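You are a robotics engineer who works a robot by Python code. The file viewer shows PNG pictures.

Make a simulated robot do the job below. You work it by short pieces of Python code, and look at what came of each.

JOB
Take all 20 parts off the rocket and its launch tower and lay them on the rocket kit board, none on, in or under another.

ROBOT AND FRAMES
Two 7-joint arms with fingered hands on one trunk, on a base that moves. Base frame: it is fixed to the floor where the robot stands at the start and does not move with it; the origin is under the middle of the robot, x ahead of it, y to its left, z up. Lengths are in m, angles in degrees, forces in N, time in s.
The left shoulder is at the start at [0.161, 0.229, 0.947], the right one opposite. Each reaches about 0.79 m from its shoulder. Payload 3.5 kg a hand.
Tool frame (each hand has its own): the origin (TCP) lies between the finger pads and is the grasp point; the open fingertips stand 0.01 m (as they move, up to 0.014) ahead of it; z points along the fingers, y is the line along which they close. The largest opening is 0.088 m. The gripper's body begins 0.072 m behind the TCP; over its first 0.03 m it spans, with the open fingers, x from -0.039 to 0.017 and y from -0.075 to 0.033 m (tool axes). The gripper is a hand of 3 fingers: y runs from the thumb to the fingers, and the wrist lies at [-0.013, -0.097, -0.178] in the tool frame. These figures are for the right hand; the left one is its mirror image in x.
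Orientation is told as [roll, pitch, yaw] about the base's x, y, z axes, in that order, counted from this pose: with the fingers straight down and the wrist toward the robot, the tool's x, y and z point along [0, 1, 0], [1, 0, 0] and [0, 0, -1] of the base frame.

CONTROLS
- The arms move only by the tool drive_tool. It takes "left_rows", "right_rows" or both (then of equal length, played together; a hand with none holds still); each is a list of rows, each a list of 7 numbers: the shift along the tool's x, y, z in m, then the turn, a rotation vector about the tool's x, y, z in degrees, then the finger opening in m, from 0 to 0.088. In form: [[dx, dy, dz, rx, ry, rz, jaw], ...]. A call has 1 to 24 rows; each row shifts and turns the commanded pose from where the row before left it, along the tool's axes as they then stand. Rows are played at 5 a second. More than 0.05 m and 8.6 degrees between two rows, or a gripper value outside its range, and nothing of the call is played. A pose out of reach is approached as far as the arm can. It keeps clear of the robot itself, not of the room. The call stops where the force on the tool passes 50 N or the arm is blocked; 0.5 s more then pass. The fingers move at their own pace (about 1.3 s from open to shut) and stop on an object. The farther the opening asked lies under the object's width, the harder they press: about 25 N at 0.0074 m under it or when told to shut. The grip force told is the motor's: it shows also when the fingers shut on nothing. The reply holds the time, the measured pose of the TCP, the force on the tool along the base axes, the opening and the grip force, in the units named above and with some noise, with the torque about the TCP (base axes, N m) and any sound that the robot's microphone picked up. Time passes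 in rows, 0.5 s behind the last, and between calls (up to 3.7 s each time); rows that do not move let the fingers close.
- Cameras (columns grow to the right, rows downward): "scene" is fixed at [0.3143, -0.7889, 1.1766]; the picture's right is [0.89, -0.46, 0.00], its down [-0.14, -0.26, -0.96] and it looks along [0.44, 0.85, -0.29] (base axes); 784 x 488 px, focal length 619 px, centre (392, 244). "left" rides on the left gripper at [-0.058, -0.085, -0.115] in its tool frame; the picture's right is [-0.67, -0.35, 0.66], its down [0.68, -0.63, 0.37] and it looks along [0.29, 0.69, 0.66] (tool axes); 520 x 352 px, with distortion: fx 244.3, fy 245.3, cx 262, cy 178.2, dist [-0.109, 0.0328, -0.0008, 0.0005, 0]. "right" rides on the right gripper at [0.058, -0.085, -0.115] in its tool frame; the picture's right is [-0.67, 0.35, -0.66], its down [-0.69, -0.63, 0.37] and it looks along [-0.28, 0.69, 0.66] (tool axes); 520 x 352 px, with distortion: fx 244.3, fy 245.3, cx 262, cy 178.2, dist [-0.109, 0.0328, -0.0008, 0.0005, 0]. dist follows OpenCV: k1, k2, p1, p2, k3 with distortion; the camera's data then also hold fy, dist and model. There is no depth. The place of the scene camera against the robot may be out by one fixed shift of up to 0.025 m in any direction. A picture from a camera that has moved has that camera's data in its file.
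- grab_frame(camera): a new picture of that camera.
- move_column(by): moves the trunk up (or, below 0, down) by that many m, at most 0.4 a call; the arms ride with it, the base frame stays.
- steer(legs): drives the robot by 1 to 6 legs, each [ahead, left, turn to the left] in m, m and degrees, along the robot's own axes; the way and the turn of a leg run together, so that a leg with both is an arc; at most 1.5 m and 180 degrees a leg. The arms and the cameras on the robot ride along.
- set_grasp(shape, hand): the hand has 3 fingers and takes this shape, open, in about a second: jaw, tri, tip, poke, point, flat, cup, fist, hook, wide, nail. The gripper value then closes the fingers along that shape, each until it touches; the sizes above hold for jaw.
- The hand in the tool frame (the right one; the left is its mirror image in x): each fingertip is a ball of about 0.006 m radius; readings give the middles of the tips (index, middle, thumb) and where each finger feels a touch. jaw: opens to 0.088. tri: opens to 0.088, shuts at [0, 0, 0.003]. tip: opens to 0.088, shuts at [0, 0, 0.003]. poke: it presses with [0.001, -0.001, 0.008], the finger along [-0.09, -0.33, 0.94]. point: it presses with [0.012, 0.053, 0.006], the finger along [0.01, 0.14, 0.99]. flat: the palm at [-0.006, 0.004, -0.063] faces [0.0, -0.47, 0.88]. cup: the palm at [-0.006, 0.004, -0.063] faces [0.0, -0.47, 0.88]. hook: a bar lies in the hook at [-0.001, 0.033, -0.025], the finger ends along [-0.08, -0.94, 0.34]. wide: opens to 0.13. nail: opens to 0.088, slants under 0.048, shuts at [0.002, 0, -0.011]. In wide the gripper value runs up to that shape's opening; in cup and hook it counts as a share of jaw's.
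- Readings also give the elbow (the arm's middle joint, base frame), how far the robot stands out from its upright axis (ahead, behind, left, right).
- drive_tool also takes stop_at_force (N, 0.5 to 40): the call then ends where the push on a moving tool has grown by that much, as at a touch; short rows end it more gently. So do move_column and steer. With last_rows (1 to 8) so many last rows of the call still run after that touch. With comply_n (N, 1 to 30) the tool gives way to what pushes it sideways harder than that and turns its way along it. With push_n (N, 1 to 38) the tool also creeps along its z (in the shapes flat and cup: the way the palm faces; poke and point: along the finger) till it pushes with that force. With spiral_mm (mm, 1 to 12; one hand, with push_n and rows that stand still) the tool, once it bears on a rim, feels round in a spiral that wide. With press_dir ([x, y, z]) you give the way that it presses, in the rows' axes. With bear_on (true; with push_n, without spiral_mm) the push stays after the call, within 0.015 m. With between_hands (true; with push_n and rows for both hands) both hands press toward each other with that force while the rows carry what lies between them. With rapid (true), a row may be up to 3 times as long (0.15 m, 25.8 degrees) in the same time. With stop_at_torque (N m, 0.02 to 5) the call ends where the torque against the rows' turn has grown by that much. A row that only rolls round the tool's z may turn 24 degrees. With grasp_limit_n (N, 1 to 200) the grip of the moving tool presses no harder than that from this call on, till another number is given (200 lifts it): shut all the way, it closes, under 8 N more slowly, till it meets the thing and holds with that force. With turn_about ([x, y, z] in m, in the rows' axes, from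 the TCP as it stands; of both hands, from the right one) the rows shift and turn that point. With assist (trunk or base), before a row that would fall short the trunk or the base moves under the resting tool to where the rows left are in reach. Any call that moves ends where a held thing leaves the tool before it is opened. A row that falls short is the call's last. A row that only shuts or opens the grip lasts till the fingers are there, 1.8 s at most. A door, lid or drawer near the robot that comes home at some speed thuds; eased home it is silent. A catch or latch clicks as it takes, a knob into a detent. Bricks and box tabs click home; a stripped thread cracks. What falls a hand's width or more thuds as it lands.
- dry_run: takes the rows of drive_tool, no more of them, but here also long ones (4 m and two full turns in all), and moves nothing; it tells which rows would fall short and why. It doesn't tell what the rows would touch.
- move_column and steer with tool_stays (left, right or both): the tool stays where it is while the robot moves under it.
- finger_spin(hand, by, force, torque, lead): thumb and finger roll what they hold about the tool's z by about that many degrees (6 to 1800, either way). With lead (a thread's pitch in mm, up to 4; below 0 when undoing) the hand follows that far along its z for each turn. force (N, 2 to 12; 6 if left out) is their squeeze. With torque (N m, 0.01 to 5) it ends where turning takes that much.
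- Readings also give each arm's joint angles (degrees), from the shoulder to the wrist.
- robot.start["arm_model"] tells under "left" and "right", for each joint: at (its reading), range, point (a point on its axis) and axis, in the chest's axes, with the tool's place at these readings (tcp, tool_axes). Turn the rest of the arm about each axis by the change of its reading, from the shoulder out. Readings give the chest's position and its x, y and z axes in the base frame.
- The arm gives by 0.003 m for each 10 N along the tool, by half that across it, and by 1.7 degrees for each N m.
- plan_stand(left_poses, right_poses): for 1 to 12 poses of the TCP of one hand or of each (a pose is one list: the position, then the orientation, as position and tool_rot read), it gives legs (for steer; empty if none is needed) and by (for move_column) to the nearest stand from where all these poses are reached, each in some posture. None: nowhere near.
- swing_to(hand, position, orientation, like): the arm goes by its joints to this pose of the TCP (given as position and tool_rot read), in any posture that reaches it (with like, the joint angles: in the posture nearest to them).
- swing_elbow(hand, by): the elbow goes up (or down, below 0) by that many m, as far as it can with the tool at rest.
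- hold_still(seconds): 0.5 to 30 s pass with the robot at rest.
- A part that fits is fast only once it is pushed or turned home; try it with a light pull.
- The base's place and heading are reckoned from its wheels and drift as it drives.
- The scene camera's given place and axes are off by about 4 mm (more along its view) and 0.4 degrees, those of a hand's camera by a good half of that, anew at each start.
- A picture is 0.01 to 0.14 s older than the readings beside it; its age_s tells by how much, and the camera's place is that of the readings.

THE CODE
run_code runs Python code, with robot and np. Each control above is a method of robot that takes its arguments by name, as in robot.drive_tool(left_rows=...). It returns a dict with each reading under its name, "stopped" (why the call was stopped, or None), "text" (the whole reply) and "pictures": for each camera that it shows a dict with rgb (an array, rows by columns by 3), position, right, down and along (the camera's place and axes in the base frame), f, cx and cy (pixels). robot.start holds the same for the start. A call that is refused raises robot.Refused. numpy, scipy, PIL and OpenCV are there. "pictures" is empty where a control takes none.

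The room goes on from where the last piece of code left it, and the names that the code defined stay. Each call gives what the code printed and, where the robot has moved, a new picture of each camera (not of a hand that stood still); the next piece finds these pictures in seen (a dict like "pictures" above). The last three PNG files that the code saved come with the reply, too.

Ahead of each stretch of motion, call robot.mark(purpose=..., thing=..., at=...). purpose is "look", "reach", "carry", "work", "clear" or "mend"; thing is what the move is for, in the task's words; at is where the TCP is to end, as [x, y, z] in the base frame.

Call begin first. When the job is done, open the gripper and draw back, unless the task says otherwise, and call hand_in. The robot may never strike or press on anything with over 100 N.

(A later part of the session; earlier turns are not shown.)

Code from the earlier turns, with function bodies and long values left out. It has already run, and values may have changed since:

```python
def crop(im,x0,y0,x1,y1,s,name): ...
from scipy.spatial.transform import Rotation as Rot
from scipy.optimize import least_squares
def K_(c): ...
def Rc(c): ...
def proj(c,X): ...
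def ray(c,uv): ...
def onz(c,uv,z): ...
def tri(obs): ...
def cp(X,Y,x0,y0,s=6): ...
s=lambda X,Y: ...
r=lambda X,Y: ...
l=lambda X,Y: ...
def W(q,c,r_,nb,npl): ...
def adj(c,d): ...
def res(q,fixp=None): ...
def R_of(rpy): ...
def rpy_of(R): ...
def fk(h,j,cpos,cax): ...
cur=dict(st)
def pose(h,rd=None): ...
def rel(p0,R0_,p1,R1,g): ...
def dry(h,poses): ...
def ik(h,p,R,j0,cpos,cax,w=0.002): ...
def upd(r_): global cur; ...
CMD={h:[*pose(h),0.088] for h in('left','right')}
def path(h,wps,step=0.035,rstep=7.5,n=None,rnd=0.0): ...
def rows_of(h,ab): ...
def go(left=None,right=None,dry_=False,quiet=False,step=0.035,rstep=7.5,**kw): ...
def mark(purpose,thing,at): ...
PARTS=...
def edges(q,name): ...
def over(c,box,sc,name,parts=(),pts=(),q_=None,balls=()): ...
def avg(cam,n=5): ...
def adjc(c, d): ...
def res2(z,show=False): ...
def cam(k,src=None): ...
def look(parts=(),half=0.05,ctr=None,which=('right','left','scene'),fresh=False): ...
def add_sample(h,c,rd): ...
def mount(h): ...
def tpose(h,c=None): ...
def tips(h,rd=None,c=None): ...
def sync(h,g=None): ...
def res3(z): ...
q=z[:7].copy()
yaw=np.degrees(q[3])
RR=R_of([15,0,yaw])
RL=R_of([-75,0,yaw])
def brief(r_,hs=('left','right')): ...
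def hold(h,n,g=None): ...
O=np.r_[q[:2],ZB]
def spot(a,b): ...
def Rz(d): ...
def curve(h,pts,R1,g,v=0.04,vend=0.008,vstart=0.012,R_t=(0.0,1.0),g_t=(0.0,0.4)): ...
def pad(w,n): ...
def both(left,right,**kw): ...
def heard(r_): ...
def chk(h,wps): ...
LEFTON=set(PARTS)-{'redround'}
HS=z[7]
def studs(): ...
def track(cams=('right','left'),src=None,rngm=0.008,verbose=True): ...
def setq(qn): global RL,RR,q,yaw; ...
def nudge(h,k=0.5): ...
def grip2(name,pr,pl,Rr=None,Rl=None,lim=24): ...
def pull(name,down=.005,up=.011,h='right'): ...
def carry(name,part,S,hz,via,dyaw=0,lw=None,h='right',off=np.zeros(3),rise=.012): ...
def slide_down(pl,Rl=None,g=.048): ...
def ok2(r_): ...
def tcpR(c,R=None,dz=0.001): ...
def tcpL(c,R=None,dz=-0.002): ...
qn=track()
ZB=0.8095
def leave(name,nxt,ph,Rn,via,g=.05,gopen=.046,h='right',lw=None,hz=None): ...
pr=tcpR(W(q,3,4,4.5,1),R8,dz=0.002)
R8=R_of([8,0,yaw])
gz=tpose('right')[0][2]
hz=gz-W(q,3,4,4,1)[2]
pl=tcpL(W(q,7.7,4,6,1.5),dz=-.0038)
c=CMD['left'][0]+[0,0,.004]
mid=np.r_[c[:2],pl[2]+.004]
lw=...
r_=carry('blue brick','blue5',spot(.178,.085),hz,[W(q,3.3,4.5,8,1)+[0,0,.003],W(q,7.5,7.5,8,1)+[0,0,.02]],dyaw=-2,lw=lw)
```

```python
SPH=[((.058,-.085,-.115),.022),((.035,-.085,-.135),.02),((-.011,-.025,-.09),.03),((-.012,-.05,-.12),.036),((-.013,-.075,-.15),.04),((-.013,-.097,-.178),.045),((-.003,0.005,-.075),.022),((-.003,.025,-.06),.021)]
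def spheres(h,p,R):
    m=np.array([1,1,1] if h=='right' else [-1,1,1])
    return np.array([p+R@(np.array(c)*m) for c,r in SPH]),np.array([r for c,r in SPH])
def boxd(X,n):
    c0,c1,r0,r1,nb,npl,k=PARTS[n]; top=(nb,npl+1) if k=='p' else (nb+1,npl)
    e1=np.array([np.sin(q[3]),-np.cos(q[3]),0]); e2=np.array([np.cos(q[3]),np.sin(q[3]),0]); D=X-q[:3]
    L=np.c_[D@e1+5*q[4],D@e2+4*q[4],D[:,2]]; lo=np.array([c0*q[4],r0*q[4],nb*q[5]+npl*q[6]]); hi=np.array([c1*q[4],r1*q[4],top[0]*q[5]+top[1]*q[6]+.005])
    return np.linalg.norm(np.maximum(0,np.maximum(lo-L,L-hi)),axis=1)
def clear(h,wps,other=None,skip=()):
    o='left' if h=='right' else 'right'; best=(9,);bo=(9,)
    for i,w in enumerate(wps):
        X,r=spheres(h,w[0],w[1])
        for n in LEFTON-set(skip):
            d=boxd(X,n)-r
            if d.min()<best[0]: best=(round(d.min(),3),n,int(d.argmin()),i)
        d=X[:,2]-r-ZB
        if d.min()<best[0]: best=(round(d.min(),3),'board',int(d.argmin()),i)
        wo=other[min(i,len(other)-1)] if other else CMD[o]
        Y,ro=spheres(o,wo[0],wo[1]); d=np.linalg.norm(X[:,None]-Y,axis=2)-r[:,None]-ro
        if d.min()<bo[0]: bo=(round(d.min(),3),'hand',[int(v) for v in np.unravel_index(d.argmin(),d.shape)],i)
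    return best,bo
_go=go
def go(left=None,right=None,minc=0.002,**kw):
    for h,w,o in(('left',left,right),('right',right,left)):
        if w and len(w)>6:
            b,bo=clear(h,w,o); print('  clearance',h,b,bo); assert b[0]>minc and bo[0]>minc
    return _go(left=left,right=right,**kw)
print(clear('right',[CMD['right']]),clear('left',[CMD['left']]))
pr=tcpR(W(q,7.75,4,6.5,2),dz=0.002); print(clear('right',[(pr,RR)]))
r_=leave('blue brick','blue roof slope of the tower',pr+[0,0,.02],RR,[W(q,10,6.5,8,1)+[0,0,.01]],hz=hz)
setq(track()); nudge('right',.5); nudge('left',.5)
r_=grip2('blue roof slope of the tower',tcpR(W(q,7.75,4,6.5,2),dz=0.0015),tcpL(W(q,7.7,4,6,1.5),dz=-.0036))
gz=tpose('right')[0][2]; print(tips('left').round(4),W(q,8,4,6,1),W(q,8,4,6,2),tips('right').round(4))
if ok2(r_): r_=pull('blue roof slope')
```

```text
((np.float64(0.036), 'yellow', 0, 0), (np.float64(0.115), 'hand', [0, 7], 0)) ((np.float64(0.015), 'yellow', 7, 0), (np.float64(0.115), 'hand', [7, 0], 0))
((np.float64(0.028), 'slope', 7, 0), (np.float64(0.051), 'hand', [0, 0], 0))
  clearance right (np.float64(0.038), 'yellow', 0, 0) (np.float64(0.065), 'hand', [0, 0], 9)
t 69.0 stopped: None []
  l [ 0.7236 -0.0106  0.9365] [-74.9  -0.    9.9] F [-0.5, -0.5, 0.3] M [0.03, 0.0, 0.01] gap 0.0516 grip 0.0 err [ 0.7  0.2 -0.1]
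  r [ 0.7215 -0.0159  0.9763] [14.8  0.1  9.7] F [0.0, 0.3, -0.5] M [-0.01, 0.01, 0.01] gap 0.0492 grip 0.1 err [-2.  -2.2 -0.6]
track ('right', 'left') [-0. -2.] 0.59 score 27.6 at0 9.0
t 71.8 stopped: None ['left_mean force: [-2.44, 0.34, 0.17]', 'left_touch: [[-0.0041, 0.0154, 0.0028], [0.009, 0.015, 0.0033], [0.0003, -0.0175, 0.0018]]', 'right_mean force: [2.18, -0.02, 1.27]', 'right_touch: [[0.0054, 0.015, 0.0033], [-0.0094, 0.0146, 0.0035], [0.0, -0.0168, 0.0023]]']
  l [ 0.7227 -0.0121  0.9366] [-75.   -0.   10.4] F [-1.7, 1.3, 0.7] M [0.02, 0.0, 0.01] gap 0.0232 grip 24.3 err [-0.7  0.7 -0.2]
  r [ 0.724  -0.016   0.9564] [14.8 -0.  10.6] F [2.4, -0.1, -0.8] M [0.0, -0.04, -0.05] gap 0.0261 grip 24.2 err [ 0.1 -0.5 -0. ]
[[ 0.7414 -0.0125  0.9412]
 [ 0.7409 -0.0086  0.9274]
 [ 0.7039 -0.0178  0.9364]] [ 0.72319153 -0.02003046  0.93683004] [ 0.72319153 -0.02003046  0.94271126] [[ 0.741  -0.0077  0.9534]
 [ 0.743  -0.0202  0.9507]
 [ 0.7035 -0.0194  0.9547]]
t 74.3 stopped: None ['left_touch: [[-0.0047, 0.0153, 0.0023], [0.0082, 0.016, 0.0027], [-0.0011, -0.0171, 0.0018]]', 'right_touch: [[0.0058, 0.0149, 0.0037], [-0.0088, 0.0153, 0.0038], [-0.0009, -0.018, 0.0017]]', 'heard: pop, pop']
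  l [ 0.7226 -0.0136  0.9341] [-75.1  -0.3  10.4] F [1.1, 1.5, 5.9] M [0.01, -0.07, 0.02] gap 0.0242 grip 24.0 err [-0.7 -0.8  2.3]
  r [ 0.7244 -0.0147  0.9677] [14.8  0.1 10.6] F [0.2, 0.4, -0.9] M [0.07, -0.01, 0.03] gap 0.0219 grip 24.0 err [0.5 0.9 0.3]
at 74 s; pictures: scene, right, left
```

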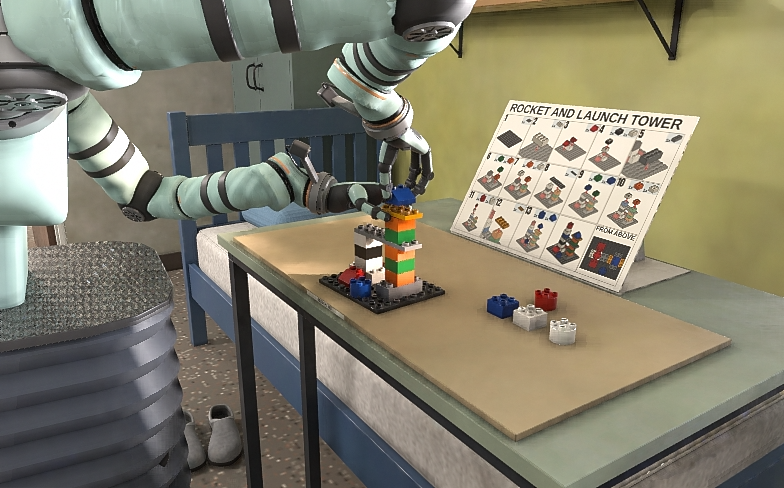

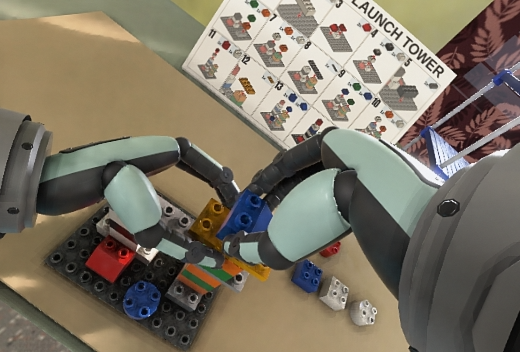

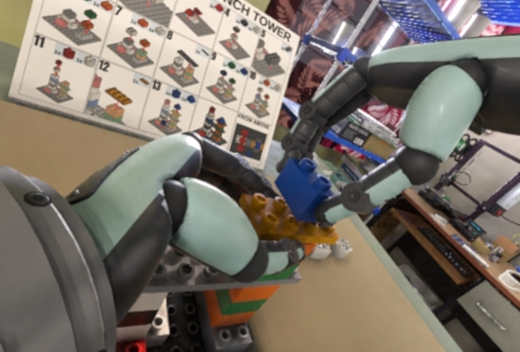

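```python
LEFTON.discard('slope'); setq(track())
Pn={k:avg(k,4) for k in('scene','right','left')}
over(cam('scene',Pn),(340,170,450,320),7,'a.png',[])
over(cam('left',Pn),(190,140,370,350),5,'b.png',['yellow'])
over(cam('right',Pn),(130,160,310,340),5,'c.png',['yellow'])
```

```text
track ('right', 'left') [-0.8  0.8] -0.47 score 26.5 at0 18.1
at 74 s; pictures: a.png, b.png, c.png
```

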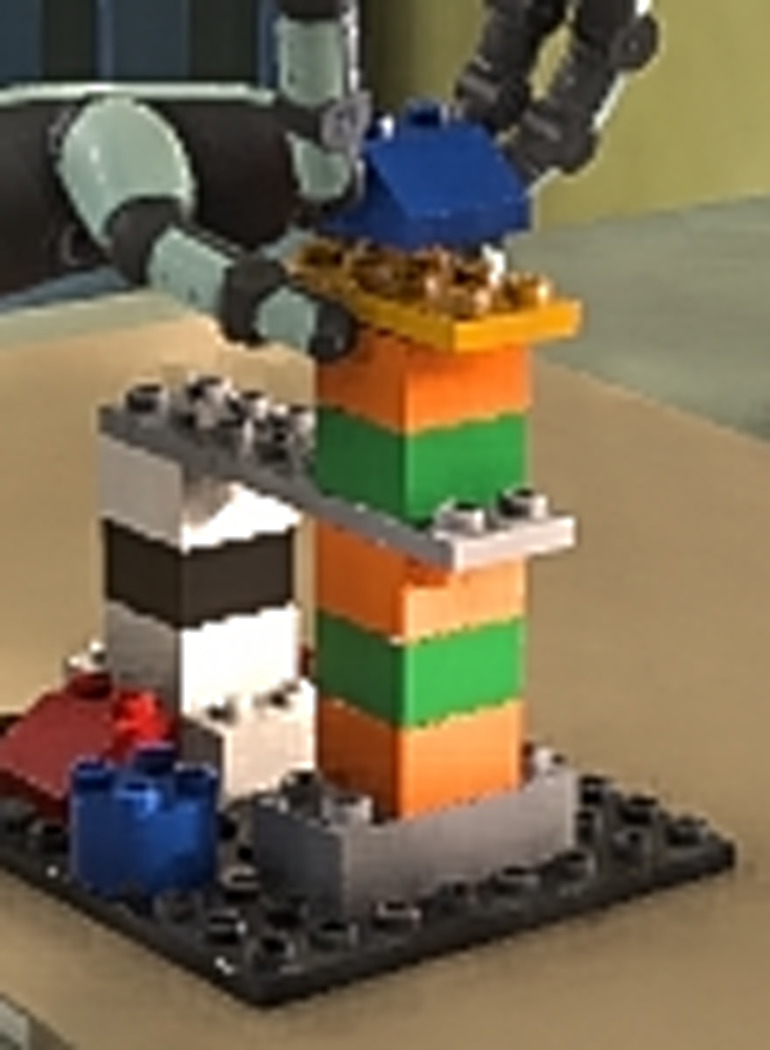

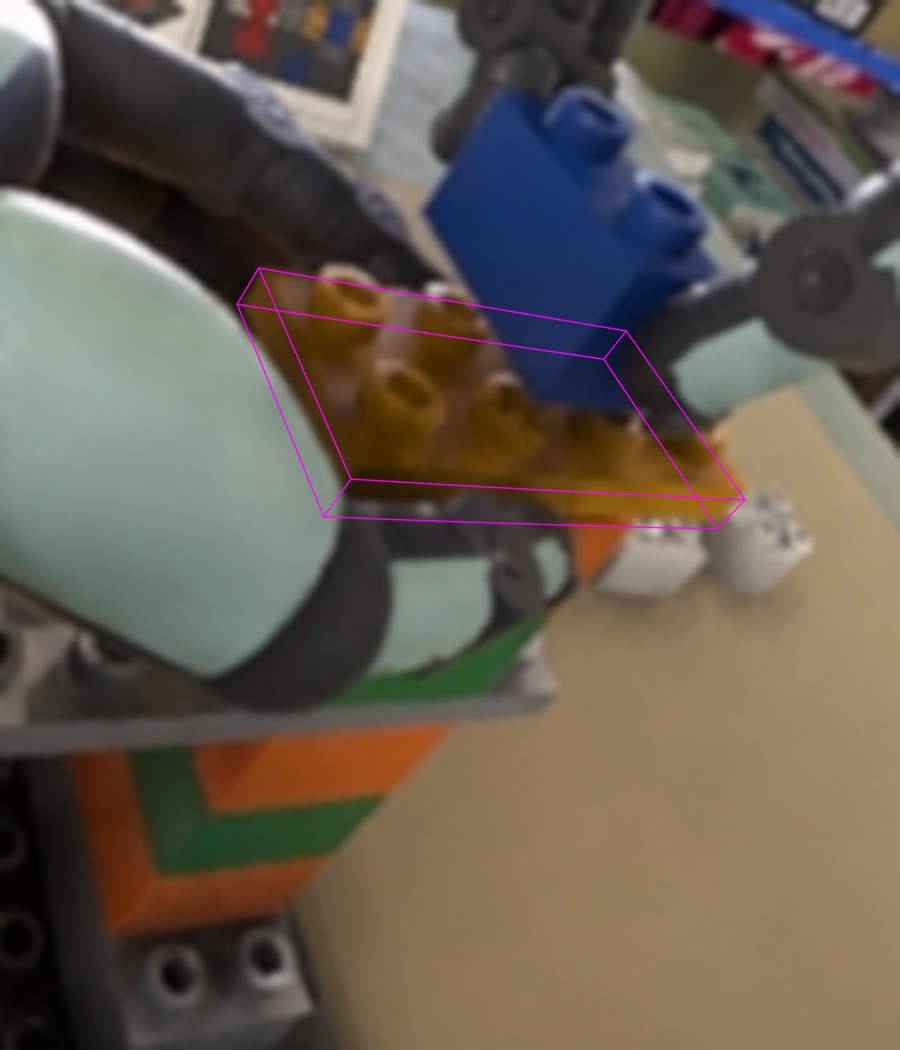

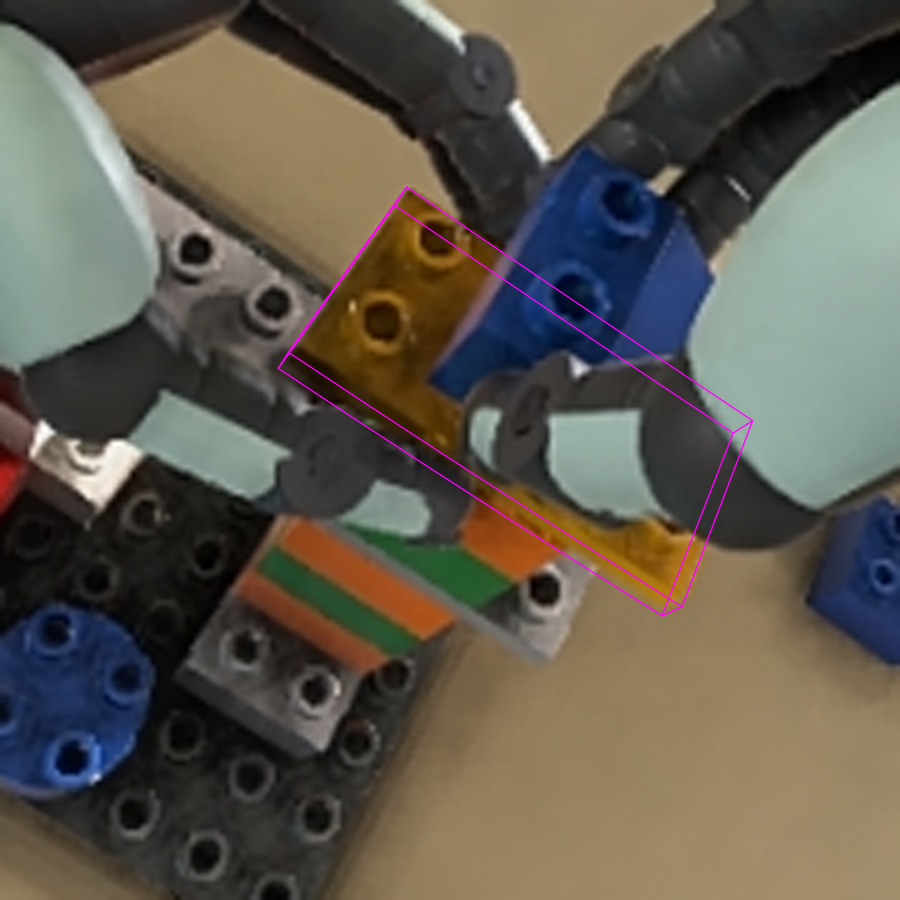

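```python
hz=gz-W(q,8,4,6,2)[2]; print(hz)
LROLL=-62; setq(q)
pl=tcpL(W(q,7.6,4,5.5,1),dz=-.004)
r_=carry('blue roof slope','slope',spot(.335,.015),hz,[W(q,12,4.5,8,1)+[0,0,.008]],dyaw=-8,lw=slide_down(pl))
```

```text
0.01369096433822059
14 [31, 35, 42, 43, 44, 44]
  clearance left (np.float64(0.012), 'yellow', 7, 6) (np.float64(0.071), 'hand', [0, 0], 0)
  clearance right (np.float64(0.049), 'board', 7, 13) (np.float64(0.071), 'hand', [0, 0], 0)
t 78.0 stopped: None ['right_touch: [[0.0023, 0.0152, 0.0028], [-0.0089, 0.0137, 0.0032], [0.0009, -0.017, 0.002]]']
  l [ 0.7217 -0.0115  0.9241] [-61.8  -0.2  10.1] F [0.1, 0.9, 0.2] M [0.03, -0.03, -0.03] gap 0.0472 grip 0.1 err [-0.3 -0.8 -0.4]
  r [ 0.7798 -0.3012  0.8233] [15.1  0.1  2.6] F [0.6, 1.0, -0.2] M [0.02, 0.0, -0.01] gap 0.0223 grip 24.2 err [0.8 0.3 0.9]
at 78 s; pictures: scene, right, left
```

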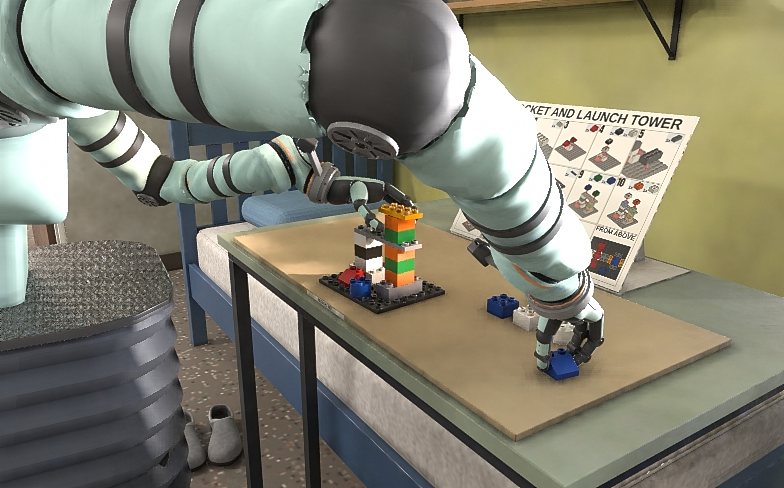

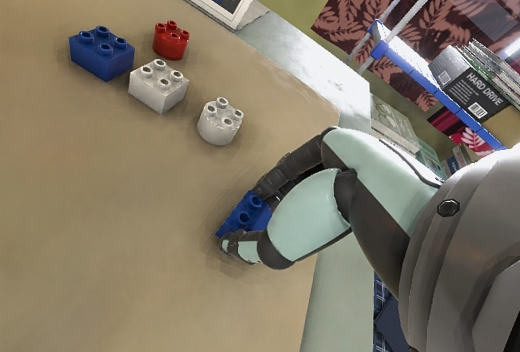

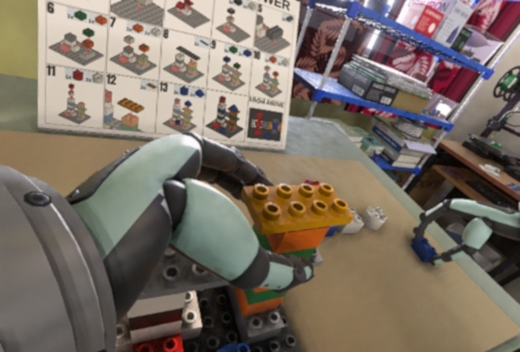

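```python
R10=R_of([10,0,yaw]); pr=tcpR(W(q,8.3,4,6,1.5),R10,dz=0.001)
r_=leave('blue roof slope','yellow plate of the tower',pr+[0,0,.003],R10,[W(q,11,4,8,1)+[0,0,.002],pr+[0,-.003,.03]],hz=hz)
setq(track()); nudge('right',.8); nudge('left',.5); R10=R_of([10,0,yaw])
def grip3(name,pr,pl,Rr=None,Rl=None,lim=24):
    Rr=RR if Rr is None else Rr; Rl=RL if Rl is None else Rl
    gr=CMD['right'][2]; gl=CMD['left'][2]
    mark('reach',name,pr)
    return go(left=[(pl,Rl,gl)]+[(pl,Rl,0)]*3,right=[(pr,Rr,gr)]+[(pr,Rr,0)]*3,grasp_limit_n=lim)
r_=grip3('yellow plate of the tower',tcpR(W(q,8.3,4,6,1.5),R10,dz=0.001),tcpL(W(q,7.6,4,5.5,1),dz=-.0045),Rr=R10)
gz=tpose('right')[0][2]; print(tips('left').round(4),W(q,8,4,6,1),W(q,8,4,6,2),tips('right').round(4))
if ok2(r_): r_=pull('yellow plate')
look(['orange6'],half=.06)
```

```text
ease down 0.8
  clearance right (np.float64(0.037), 'yellow', 7, 11) (np.float64(0.02), 'hand', [0, 0], 11)
t 83.7 stopped: None []
  l [ 0.7209 -0.0115  0.9244] [-61.8  -0.4  10.1] F [0.3, -0.5, 0.9] M [0.02, -0.01, -0.01] gap 0.0472 grip 0.2 err [-1.  -0.9 -0. ]
  r [ 0.7264 -0.0227  0.9483] [10.2 -0.1 10.3] F [-0.6, -0.5, -0.3] M [0.01, 0.01, 0.02] gap 0.0491 grip 0.0 err [2.2 0.5 1.9]
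track ('right', 'left') [ 0.1 -1.1] -0.12 score 34.6 at0 27.3
t 85.8 stopped: None ['left_mean force: [-0.96, -0.1, -0.08]', 'left_touch: [[-0.0056, 0.015, 0.0036], [0.0077, 0.0153, 0.0031], [0.0004, -0.0164, 0.0018]]', 'right_mean force: [0.52, -0.33, 0.27]', 'right_touch: [[0.0016, 0.0144, 0.0032], [-0.0085, 0.0147, 0.0031], [0.0005, -0.0175, 0.0035]]']
  l [ 0.7207 -0.0136  0.9242] [-61.9  -0.2  10. ] F [-0.3, -1.1, 0.0] M [-0.01, 0.02, -0.02] gap 0.0228 grip 23.6 err [-1.3 -1.8  0.2]
  r [ 0.724  -0.0228  0.9447] [9.9 0.3 9.8] F [0.9, 0.5, 1.1] M [0.02, 0.01, 0.03] gap 0.0222 grip 24.5 err [-0.2  1.6  1.3]
[[ 0.7387 -0.0159  0.9284]
 [ 0.7395 -0.0095  0.9147]
 [ 0.701  -0.0188  0.9231]] [ 0.72196011 -0.02045737  0.93683004] [ 0.72196011 -0.02045737  0.94271126] [[ 0.7417 -0.0171  0.942 ]
 [ 0.7432 -0.0276  0.9403]
 [ 0.7041 -0.0257  0.9415]]
t 87.5 stopped: None ['left_touch: [[-0.0061, 0.0149, 0.0023], [0.0081, 0.0147, 0.0033], [-0.0013, -0.0174, 0.0018]]', 'right_touch: [-, [-0.0096, 0.0161, 0.0094], [0.001, -0.0069, 0.0051]]', 'heard: click, pop']
  l [ 0.7212 -0.0136  0.9227] [-62.2  -0.3   9.8] F [-2.1, -3.1, 7.1] M [-0.03, -0.02, -0.07] gap 0.0225 grip 24.0 err [-0.7 -1.8  3.7]
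  r [ 0.7233 -0.0245  0.9525] [9.9 0.1 9.8] F [0.4, 3.2, -5.0] M [0.03, -0.04, -0.01] gap 0.0156 grip 24.4 err [-0.9 -0.2 -1.9]
at 87 s; pictures: scene, right, left, a.png
```

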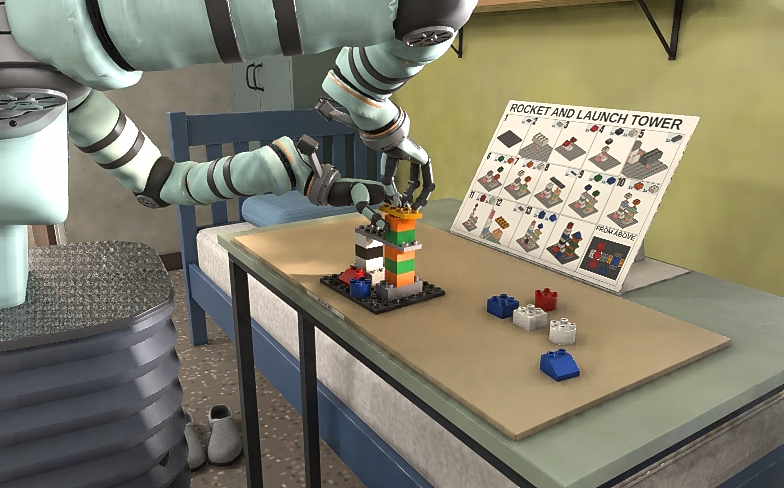

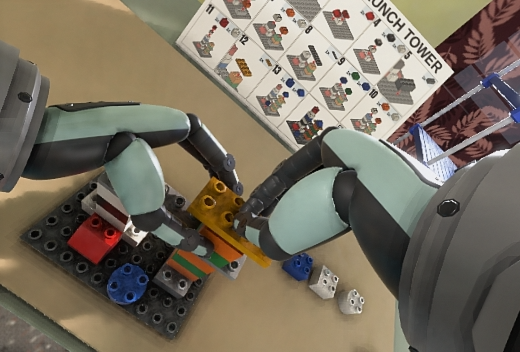

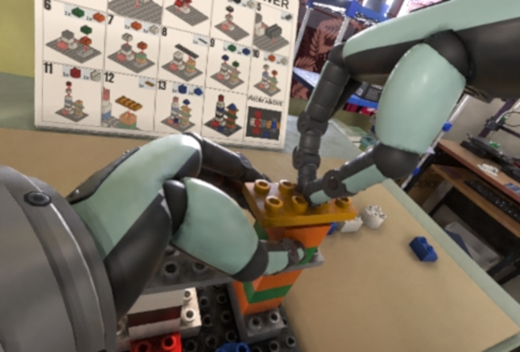

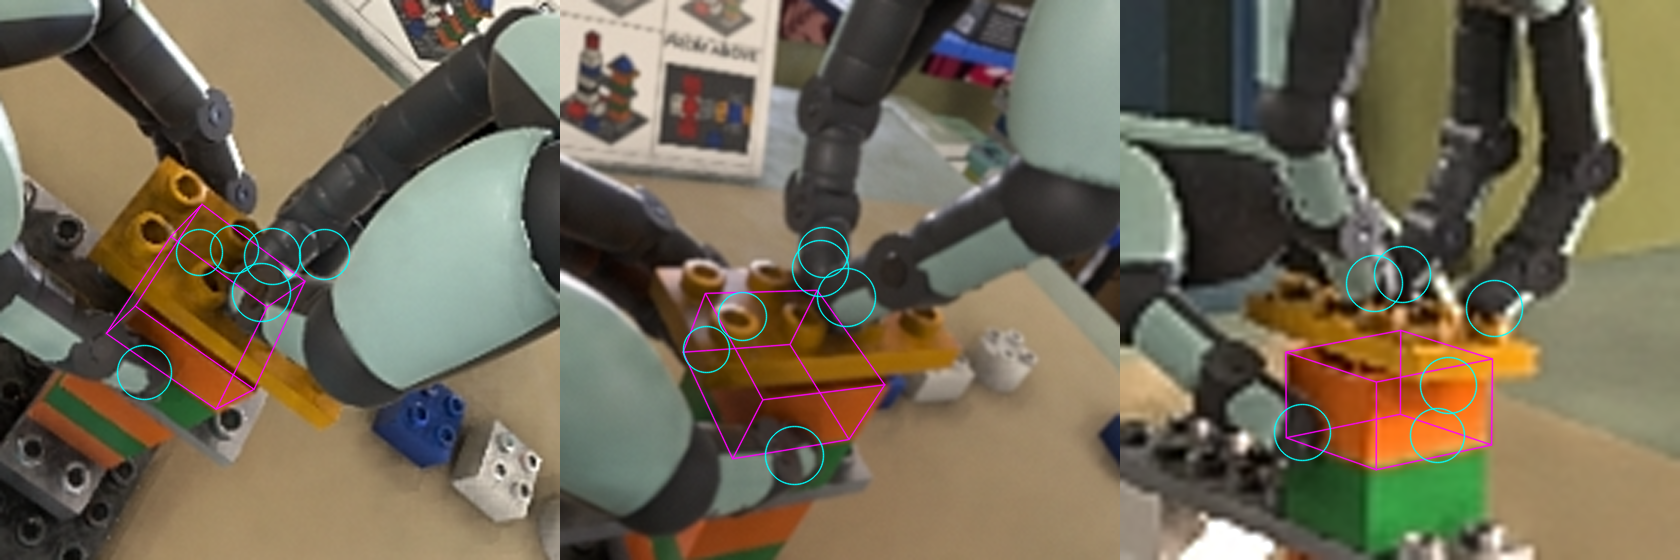

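```python
print(cur['right_fingertips'],tips('right').round(4))
Pn={k:avg(k,4) for k in('scene','right','left')}
over(cam('scene',Pn),(360,180,440,260),11,'a.png',[])
over(cam('left',Pn),(220,140,380,290),6,'b.png',['yellow'])
over(cam('right',Pn),(160,160,310,300),6,'c.png',['yellow'])
track()
```

```text
[[0.0035, 0.0024, -0.0012], [-0.0104, 0.0171, 0.0034], [0.0019, -0.0064, -0.0011]] [[ 0.7251 -0.0209  0.9543]
 [ 0.7417 -0.0311  0.9474]
 [ 0.7167 -0.0239  0.954 ]]
track ('right', 'left') [ 0.4 -1.1] -1.36 score 27.5 at0 19.6
at 87 s; pictures: a.png, b.png, c.png
```

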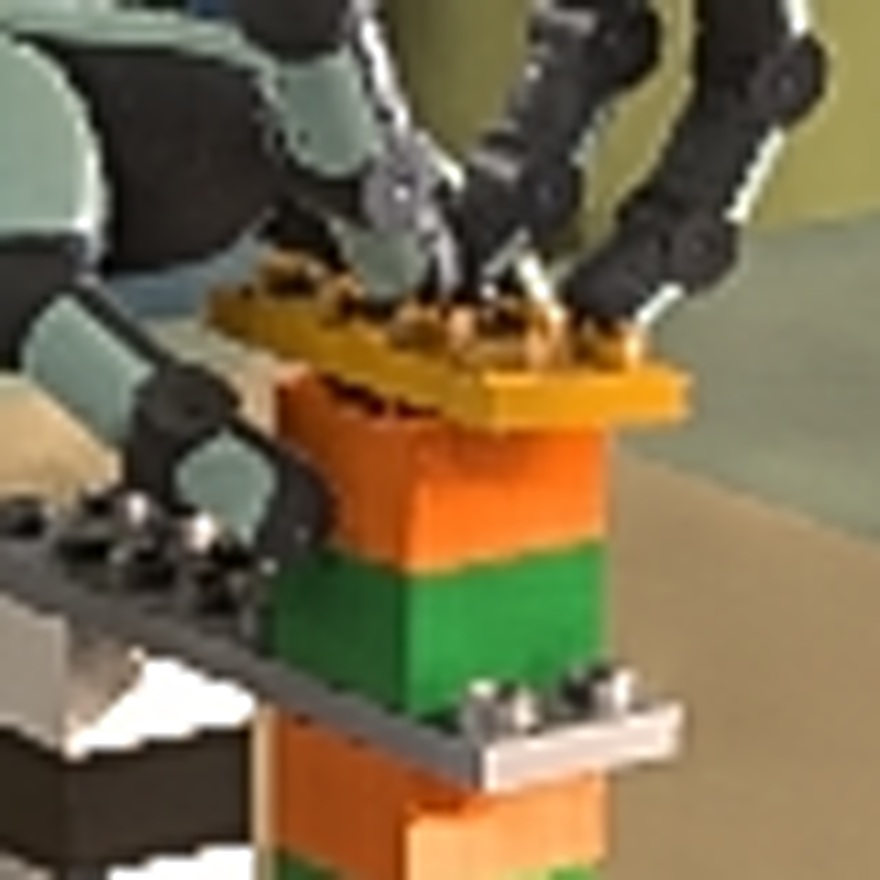

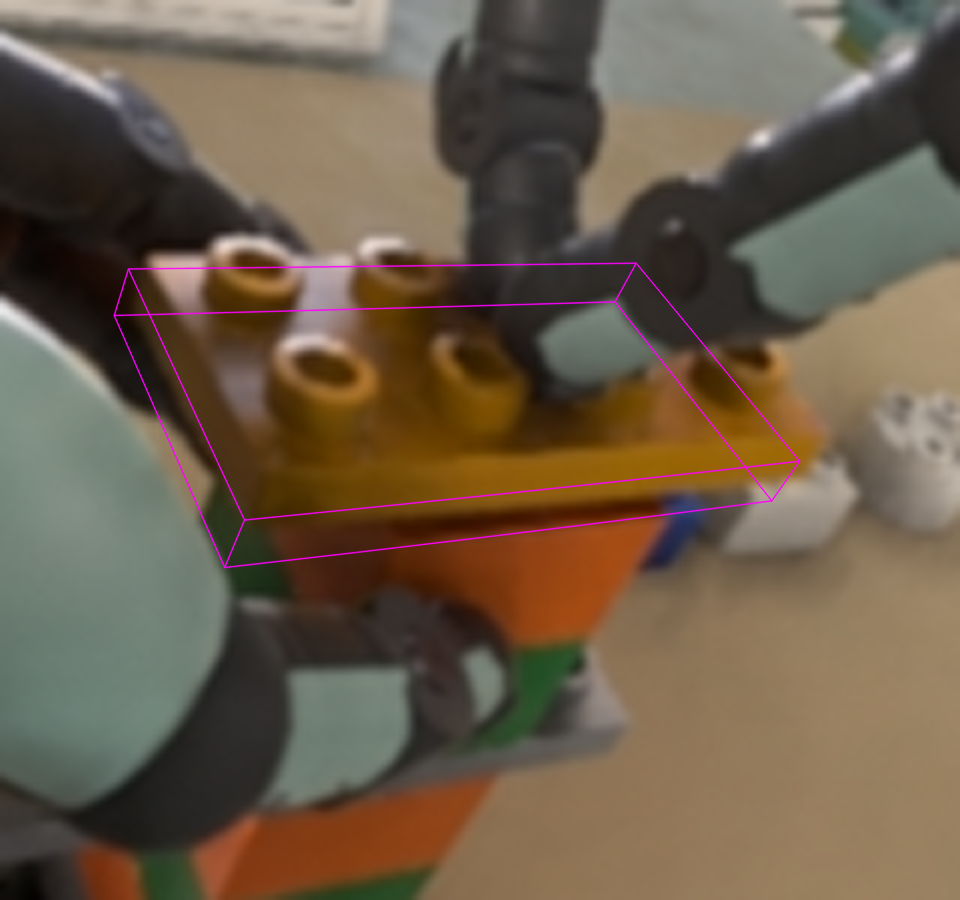

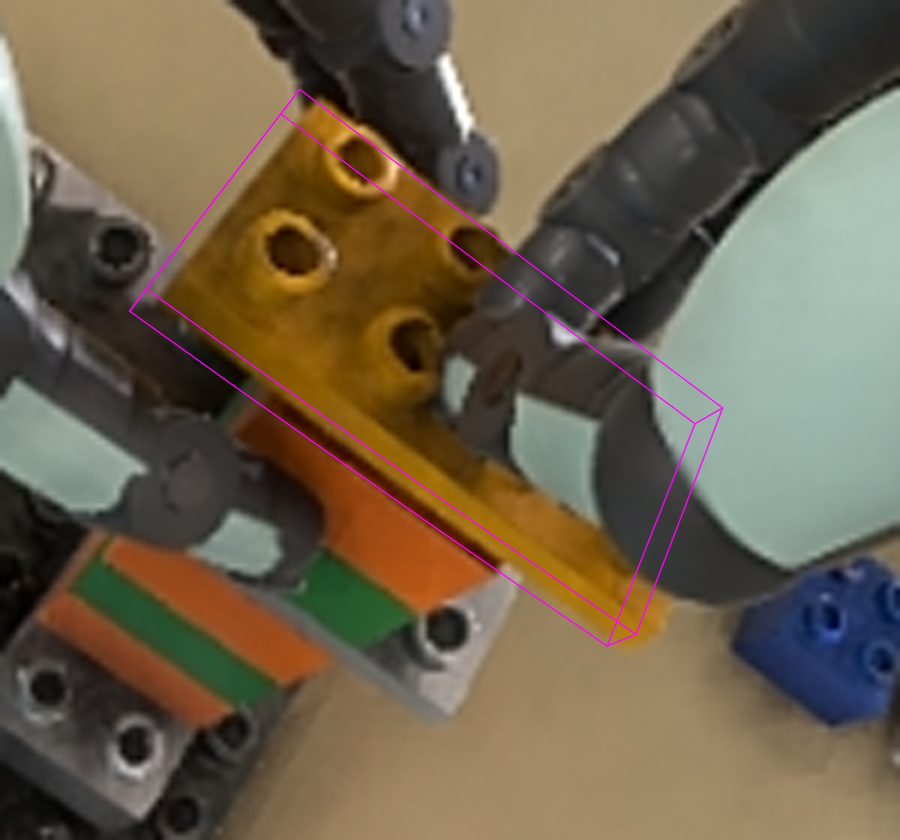

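```python
pr=tcpR(W(q,8.7,4,6,1.5),R10,dz=-0.002); c=CMD['right'][0]
mark('mend','yellow plate, grip it lower',pr)
r_=go(right=[(c,R10,.05)]*4+[(c+(pr-c)*t,R10,.05) for t in(.4,.8,1)],minc=-1)
print(tips('left').round(4),tips('right').round(4))
Pn={k:avg(k,2) for k in('scene','right','left')}; qn=track(); B=np.r_[tips('left'),tips('right')]
over(cam('scene',Pn),(360,180,440,260),11,'a.png',[],balls=B)
over(cam('left',Pn),(220,140,380,290),6,'b.png',['yellow'],q_=qn,balls=B)
over(cam('right',Pn),(160,160,310,300),6,'c.png',['yellow'],q_=qn,balls=B)
```

```text
clearance right (np.float64(0.031), 'yellow', 7, 6) (np.float64(0.025), 'hand', [0, 0], 6)
t 90.6 stopped: None ['left_touch: [[-0.0066, 0.0152, 0.0025], [0.0079, 0.0154, 0.0032], [-0.001, -0.0171, 0.0019]]']
  l [ 0.7212 -0.0136  0.9226] [-62.1  -0.4   9.9] F [0.2, -1.4, 7.1] M [-0.01, -0.02, -0.05] gap 0.0225 grip 23.6 err [-0.8 -1.8  3.7]
  r [ 0.7227 -0.0303  0.9405] [10.   0.2  9.8] F [-0.2, -1.0, -0.6] M [0.05, 0.05, 0.0] gap 0.0502 grip 0.1 err [-2.5  0.2  0. ]
[[ 0.7392 -0.0159  0.9269]
 [ 0.7396 -0.0103  0.9143]
 [ 0.7013 -0.0198  0.9221]] [[ 0.7526 -0.0201  0.9383]
 [ 0.7552 -0.0327  0.9348]
 [ 0.6907 -0.0357  0.9377]]
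track ('right', 'left') [-0.1 -0.5] -1.01 score 28.2 at0 22.8
at 91 s; pictures: scene, right, a.png, b.png, c.png
```

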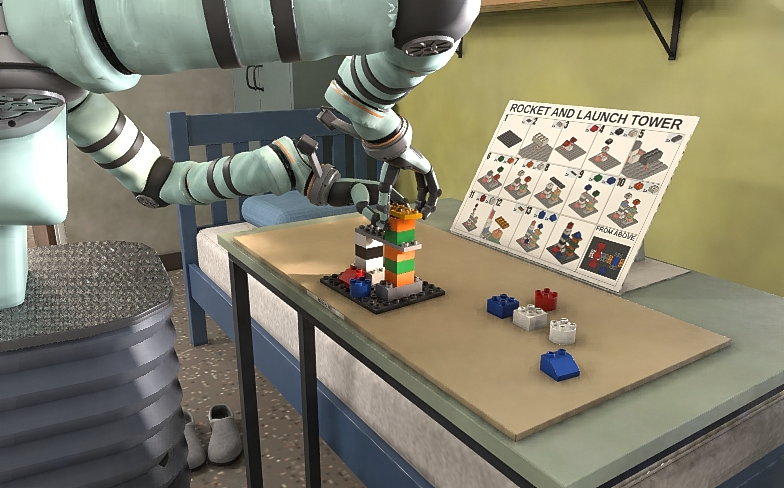

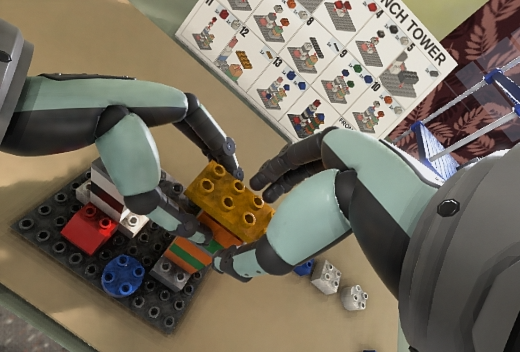

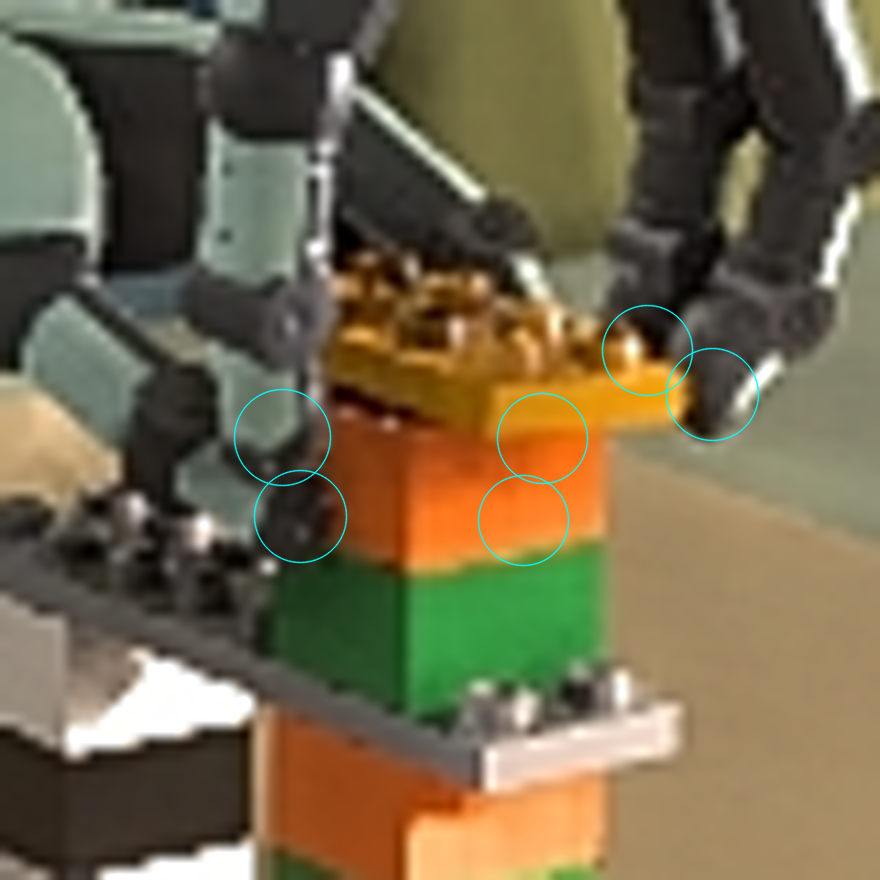

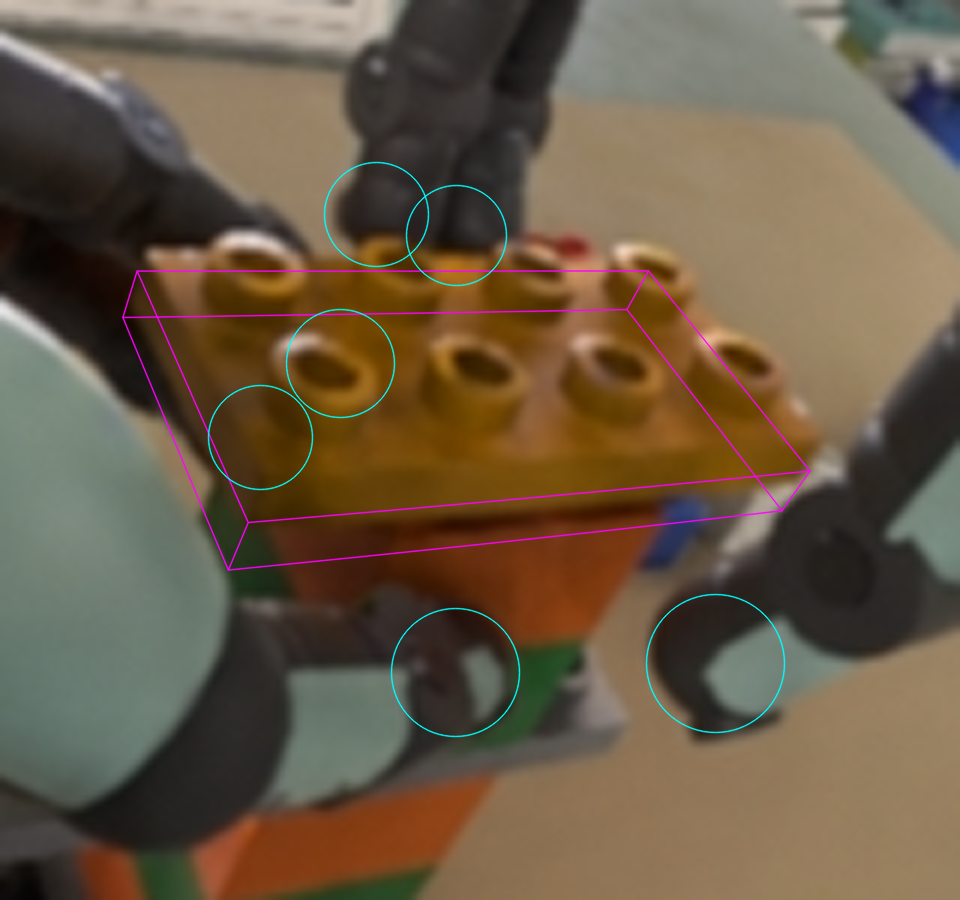

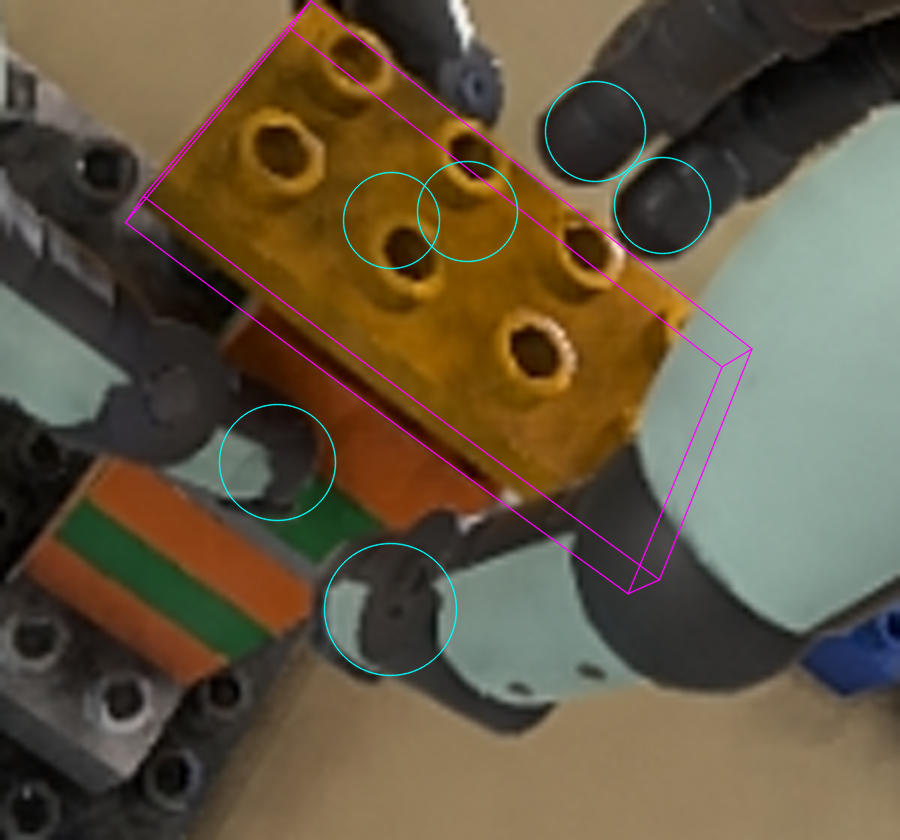

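```python
setq(qn)
ol=[((255,258),(6.5,4.5)),((530,260),(8.5,4.5)),((652,263),(9.5,4.5)),((325,366),(6.5,3.5)),((480,366),(7.5,3.5)),((617,364),(8.5,3.5)),((742,360),(9.5,3.5))]
orr=[((358,57),(6.5,4.5)),((472,155),(7.5,4.5)),((592,250),(8.5,4.5)),((285,150),(6.5,3.5)),((412,253),(7.5,3.5)),((542,350),(8.5,3.5))]
C0=W(q,8,4,6,1.5)
def TP(d,X): return C0+d[:3]+Rot.from_rotvec(d[3:]).apply(X-C0)
def rs(d):
    o=[]
    for uv,m in ol: o+=list(proj(cam('left',Pn),TP(d,W(q,*m,6,2)+[0,0,HS]))[0]-cp(*uv,220,140))
    for uv,m in orr: o+=list(proj(cam('right',Pn),TP(d,W(q,*m,6,2)+[0,0,HS]))[0]-cp(*uv,160,160))
    return o
f=least_squares(rs,np.zeros(6),x_scale=.01); d=f.x; print(d[:3]*1000,np.degrees(d[3:]),np.abs(f.fun).max())
for m in[(8.5,3),(8.2,5),(9.05,5)]: print(m,TP(d,W(q,*m,6,1.5)).round(4))
```

```text
[-0.70687174  0.56247607  2.80180258] [0.15976711 4.93429379 0.24125583] 1.2110874948655521
(8.5, 3) [ 0.7061 -0.0309  0.9438]
(8.2, 5) [ 0.7364 -0.0211  0.9412]
(9.05, 5) [ 0.7385 -0.0344  0.941 ]
at 91 s; pictures: none, as the robot has not moved
```

```python
Rt=Rot.from_rotvec(d[3:]).as_matrix(); Ry=Rt@R_of([7,0,yaw])
pr=tcpR(TP(d,W(q,8.55,4,6,1.5)),Ry,dz=-0.0008)
nudge('right',.6)
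mark('mend','yellow plate, grip it lower',pr)
r_=go(right=[(pr,Ry,.046),(pr,Ry,.044),(pr,Ry,0),(pr,Ry,0)],grasp_limit_n=15)
print(tips('right').round(4)); gp,gR=tpose('right')
if r_['right_finger_gap']>.02:
    mark('work','yellow plate, lift it off',pr+[0,0,.012])
    r_=go(right=[(pr+[0,0,.012*t],Ry,0) for t in(.1,.25,.45,.7,1)])
look(['orange6'],half=.05)
```

```text
t 92.8 stopped: None ['left_mean force: [-0.5, -1.72, 6.79]', 'left_touch: [[-0.0064, 0.0149, 0.003], [0.0082, 0.015, 0.0032], [-0.0011, -0.0171, 0.0025]]', 'right_mean force: [1.03, 0.43, 0.29]', 'right_touch: [[0.0052, 0.0158, 0.0027], [-0.0089, 0.0164, 0.003], [0.0, -0.0152, 0.0018]]']
  l [ 0.7213 -0.0133  0.9227] [-62.1  -0.4   9.9] F [-0.2, -2.2, 7.5] M [0.0, -0.05, -0.03] gap 0.0225 grip 24.2 err [-0.7 -1.5  3.7]
  r [ 0.7239 -0.0281  0.9443] [7.8 4.6 9.2] F [2.3, 1.5, -0.5] M [0.01, -0.01, 0.02] gap 0.0269 grip 14.4 err [0.5 0.1 0.2]
[[ 0.7427 -0.0188  0.9404]
 [ 0.7452 -0.0344  0.938 ]
 [ 0.7042 -0.0306  0.9442]]
t 94.4 stopped: None ['left_touch: [[-0.0057, 0.0148, 0.0029], [0.0073, 0.0147, 0.0029], [-0.0009, -0.0166, 0.0019]]', 'right_touch: [[0.0053, 0.0108, 0.0034], [-0.0106, 0.0119, 0.0037], [-0.0016, -0.0161, 0.0081]]']
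  l [ 0.7209 -0.0133  0.9226] [-62.1  -0.4   9.9] F [-1.7, -1.9, 6.4] M [0.0, -0.08, -0.06] gap 0.0225 grip 24.5 err [-1.1 -1.5  3.6]
  r [ 0.7245 -0.0286  0.9568] [7.8 4.8 9.2] F [-0.4, -0.1, 0.7] M [-0.01, 0.02, -0.02] gap 0.021 grip 15.1 err [ 1.1 -0.4  0.7]
at 94 s; pictures: scene, right, a.png
```

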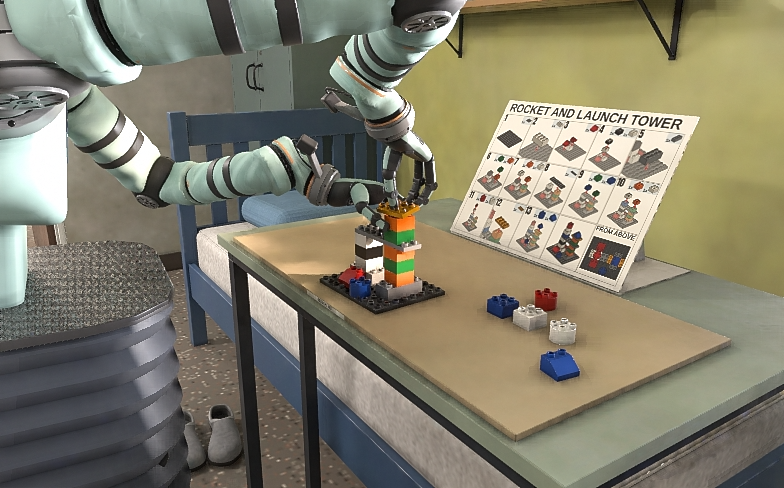

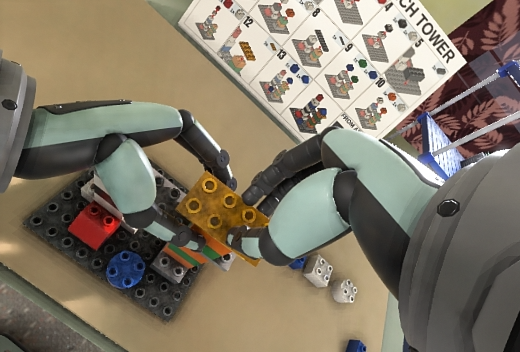

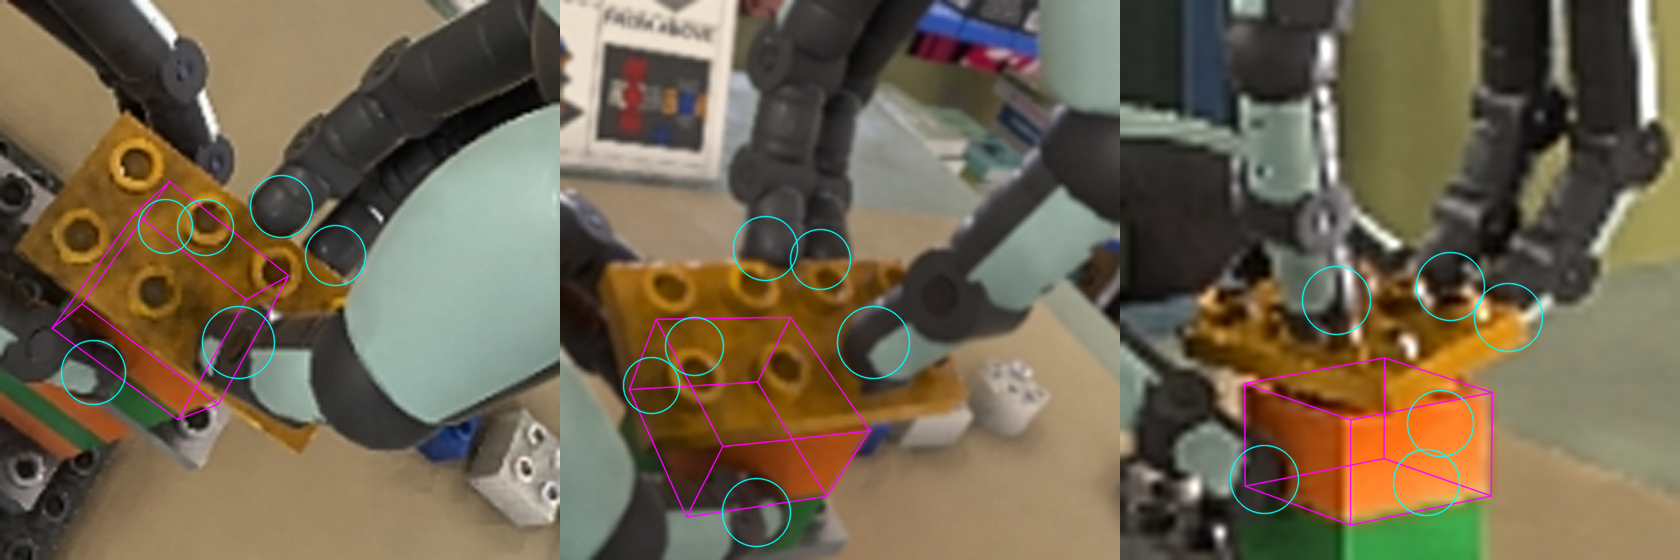

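```python
print(cur['right_fingertips'],tips('right').round(4))
Pn={k:avg(k,4) for k in('scene','right','left')}
over(cam('scene',Pn),(360,180,440,260),11,'a.png',[])
over(cam('left',Pn),(220,140,380,290),6,'b.png',['orange6'])
over(cam('right',Pn),(160,150,310,290),6,'c.png',['orange6'])
```

```text
[[0.005, 0.0146, 0.0027], [-0.0106, 0.0158, 0.0034], [0.0002, -0.0147, 0.0019]] [[ 0.7378 -0.021   0.9536]
 [ 0.7412 -0.036   0.9507]
 [ 0.7098 -0.0305  0.9561]]
at 94 s; pictures: a.png, b.png, c.png
```

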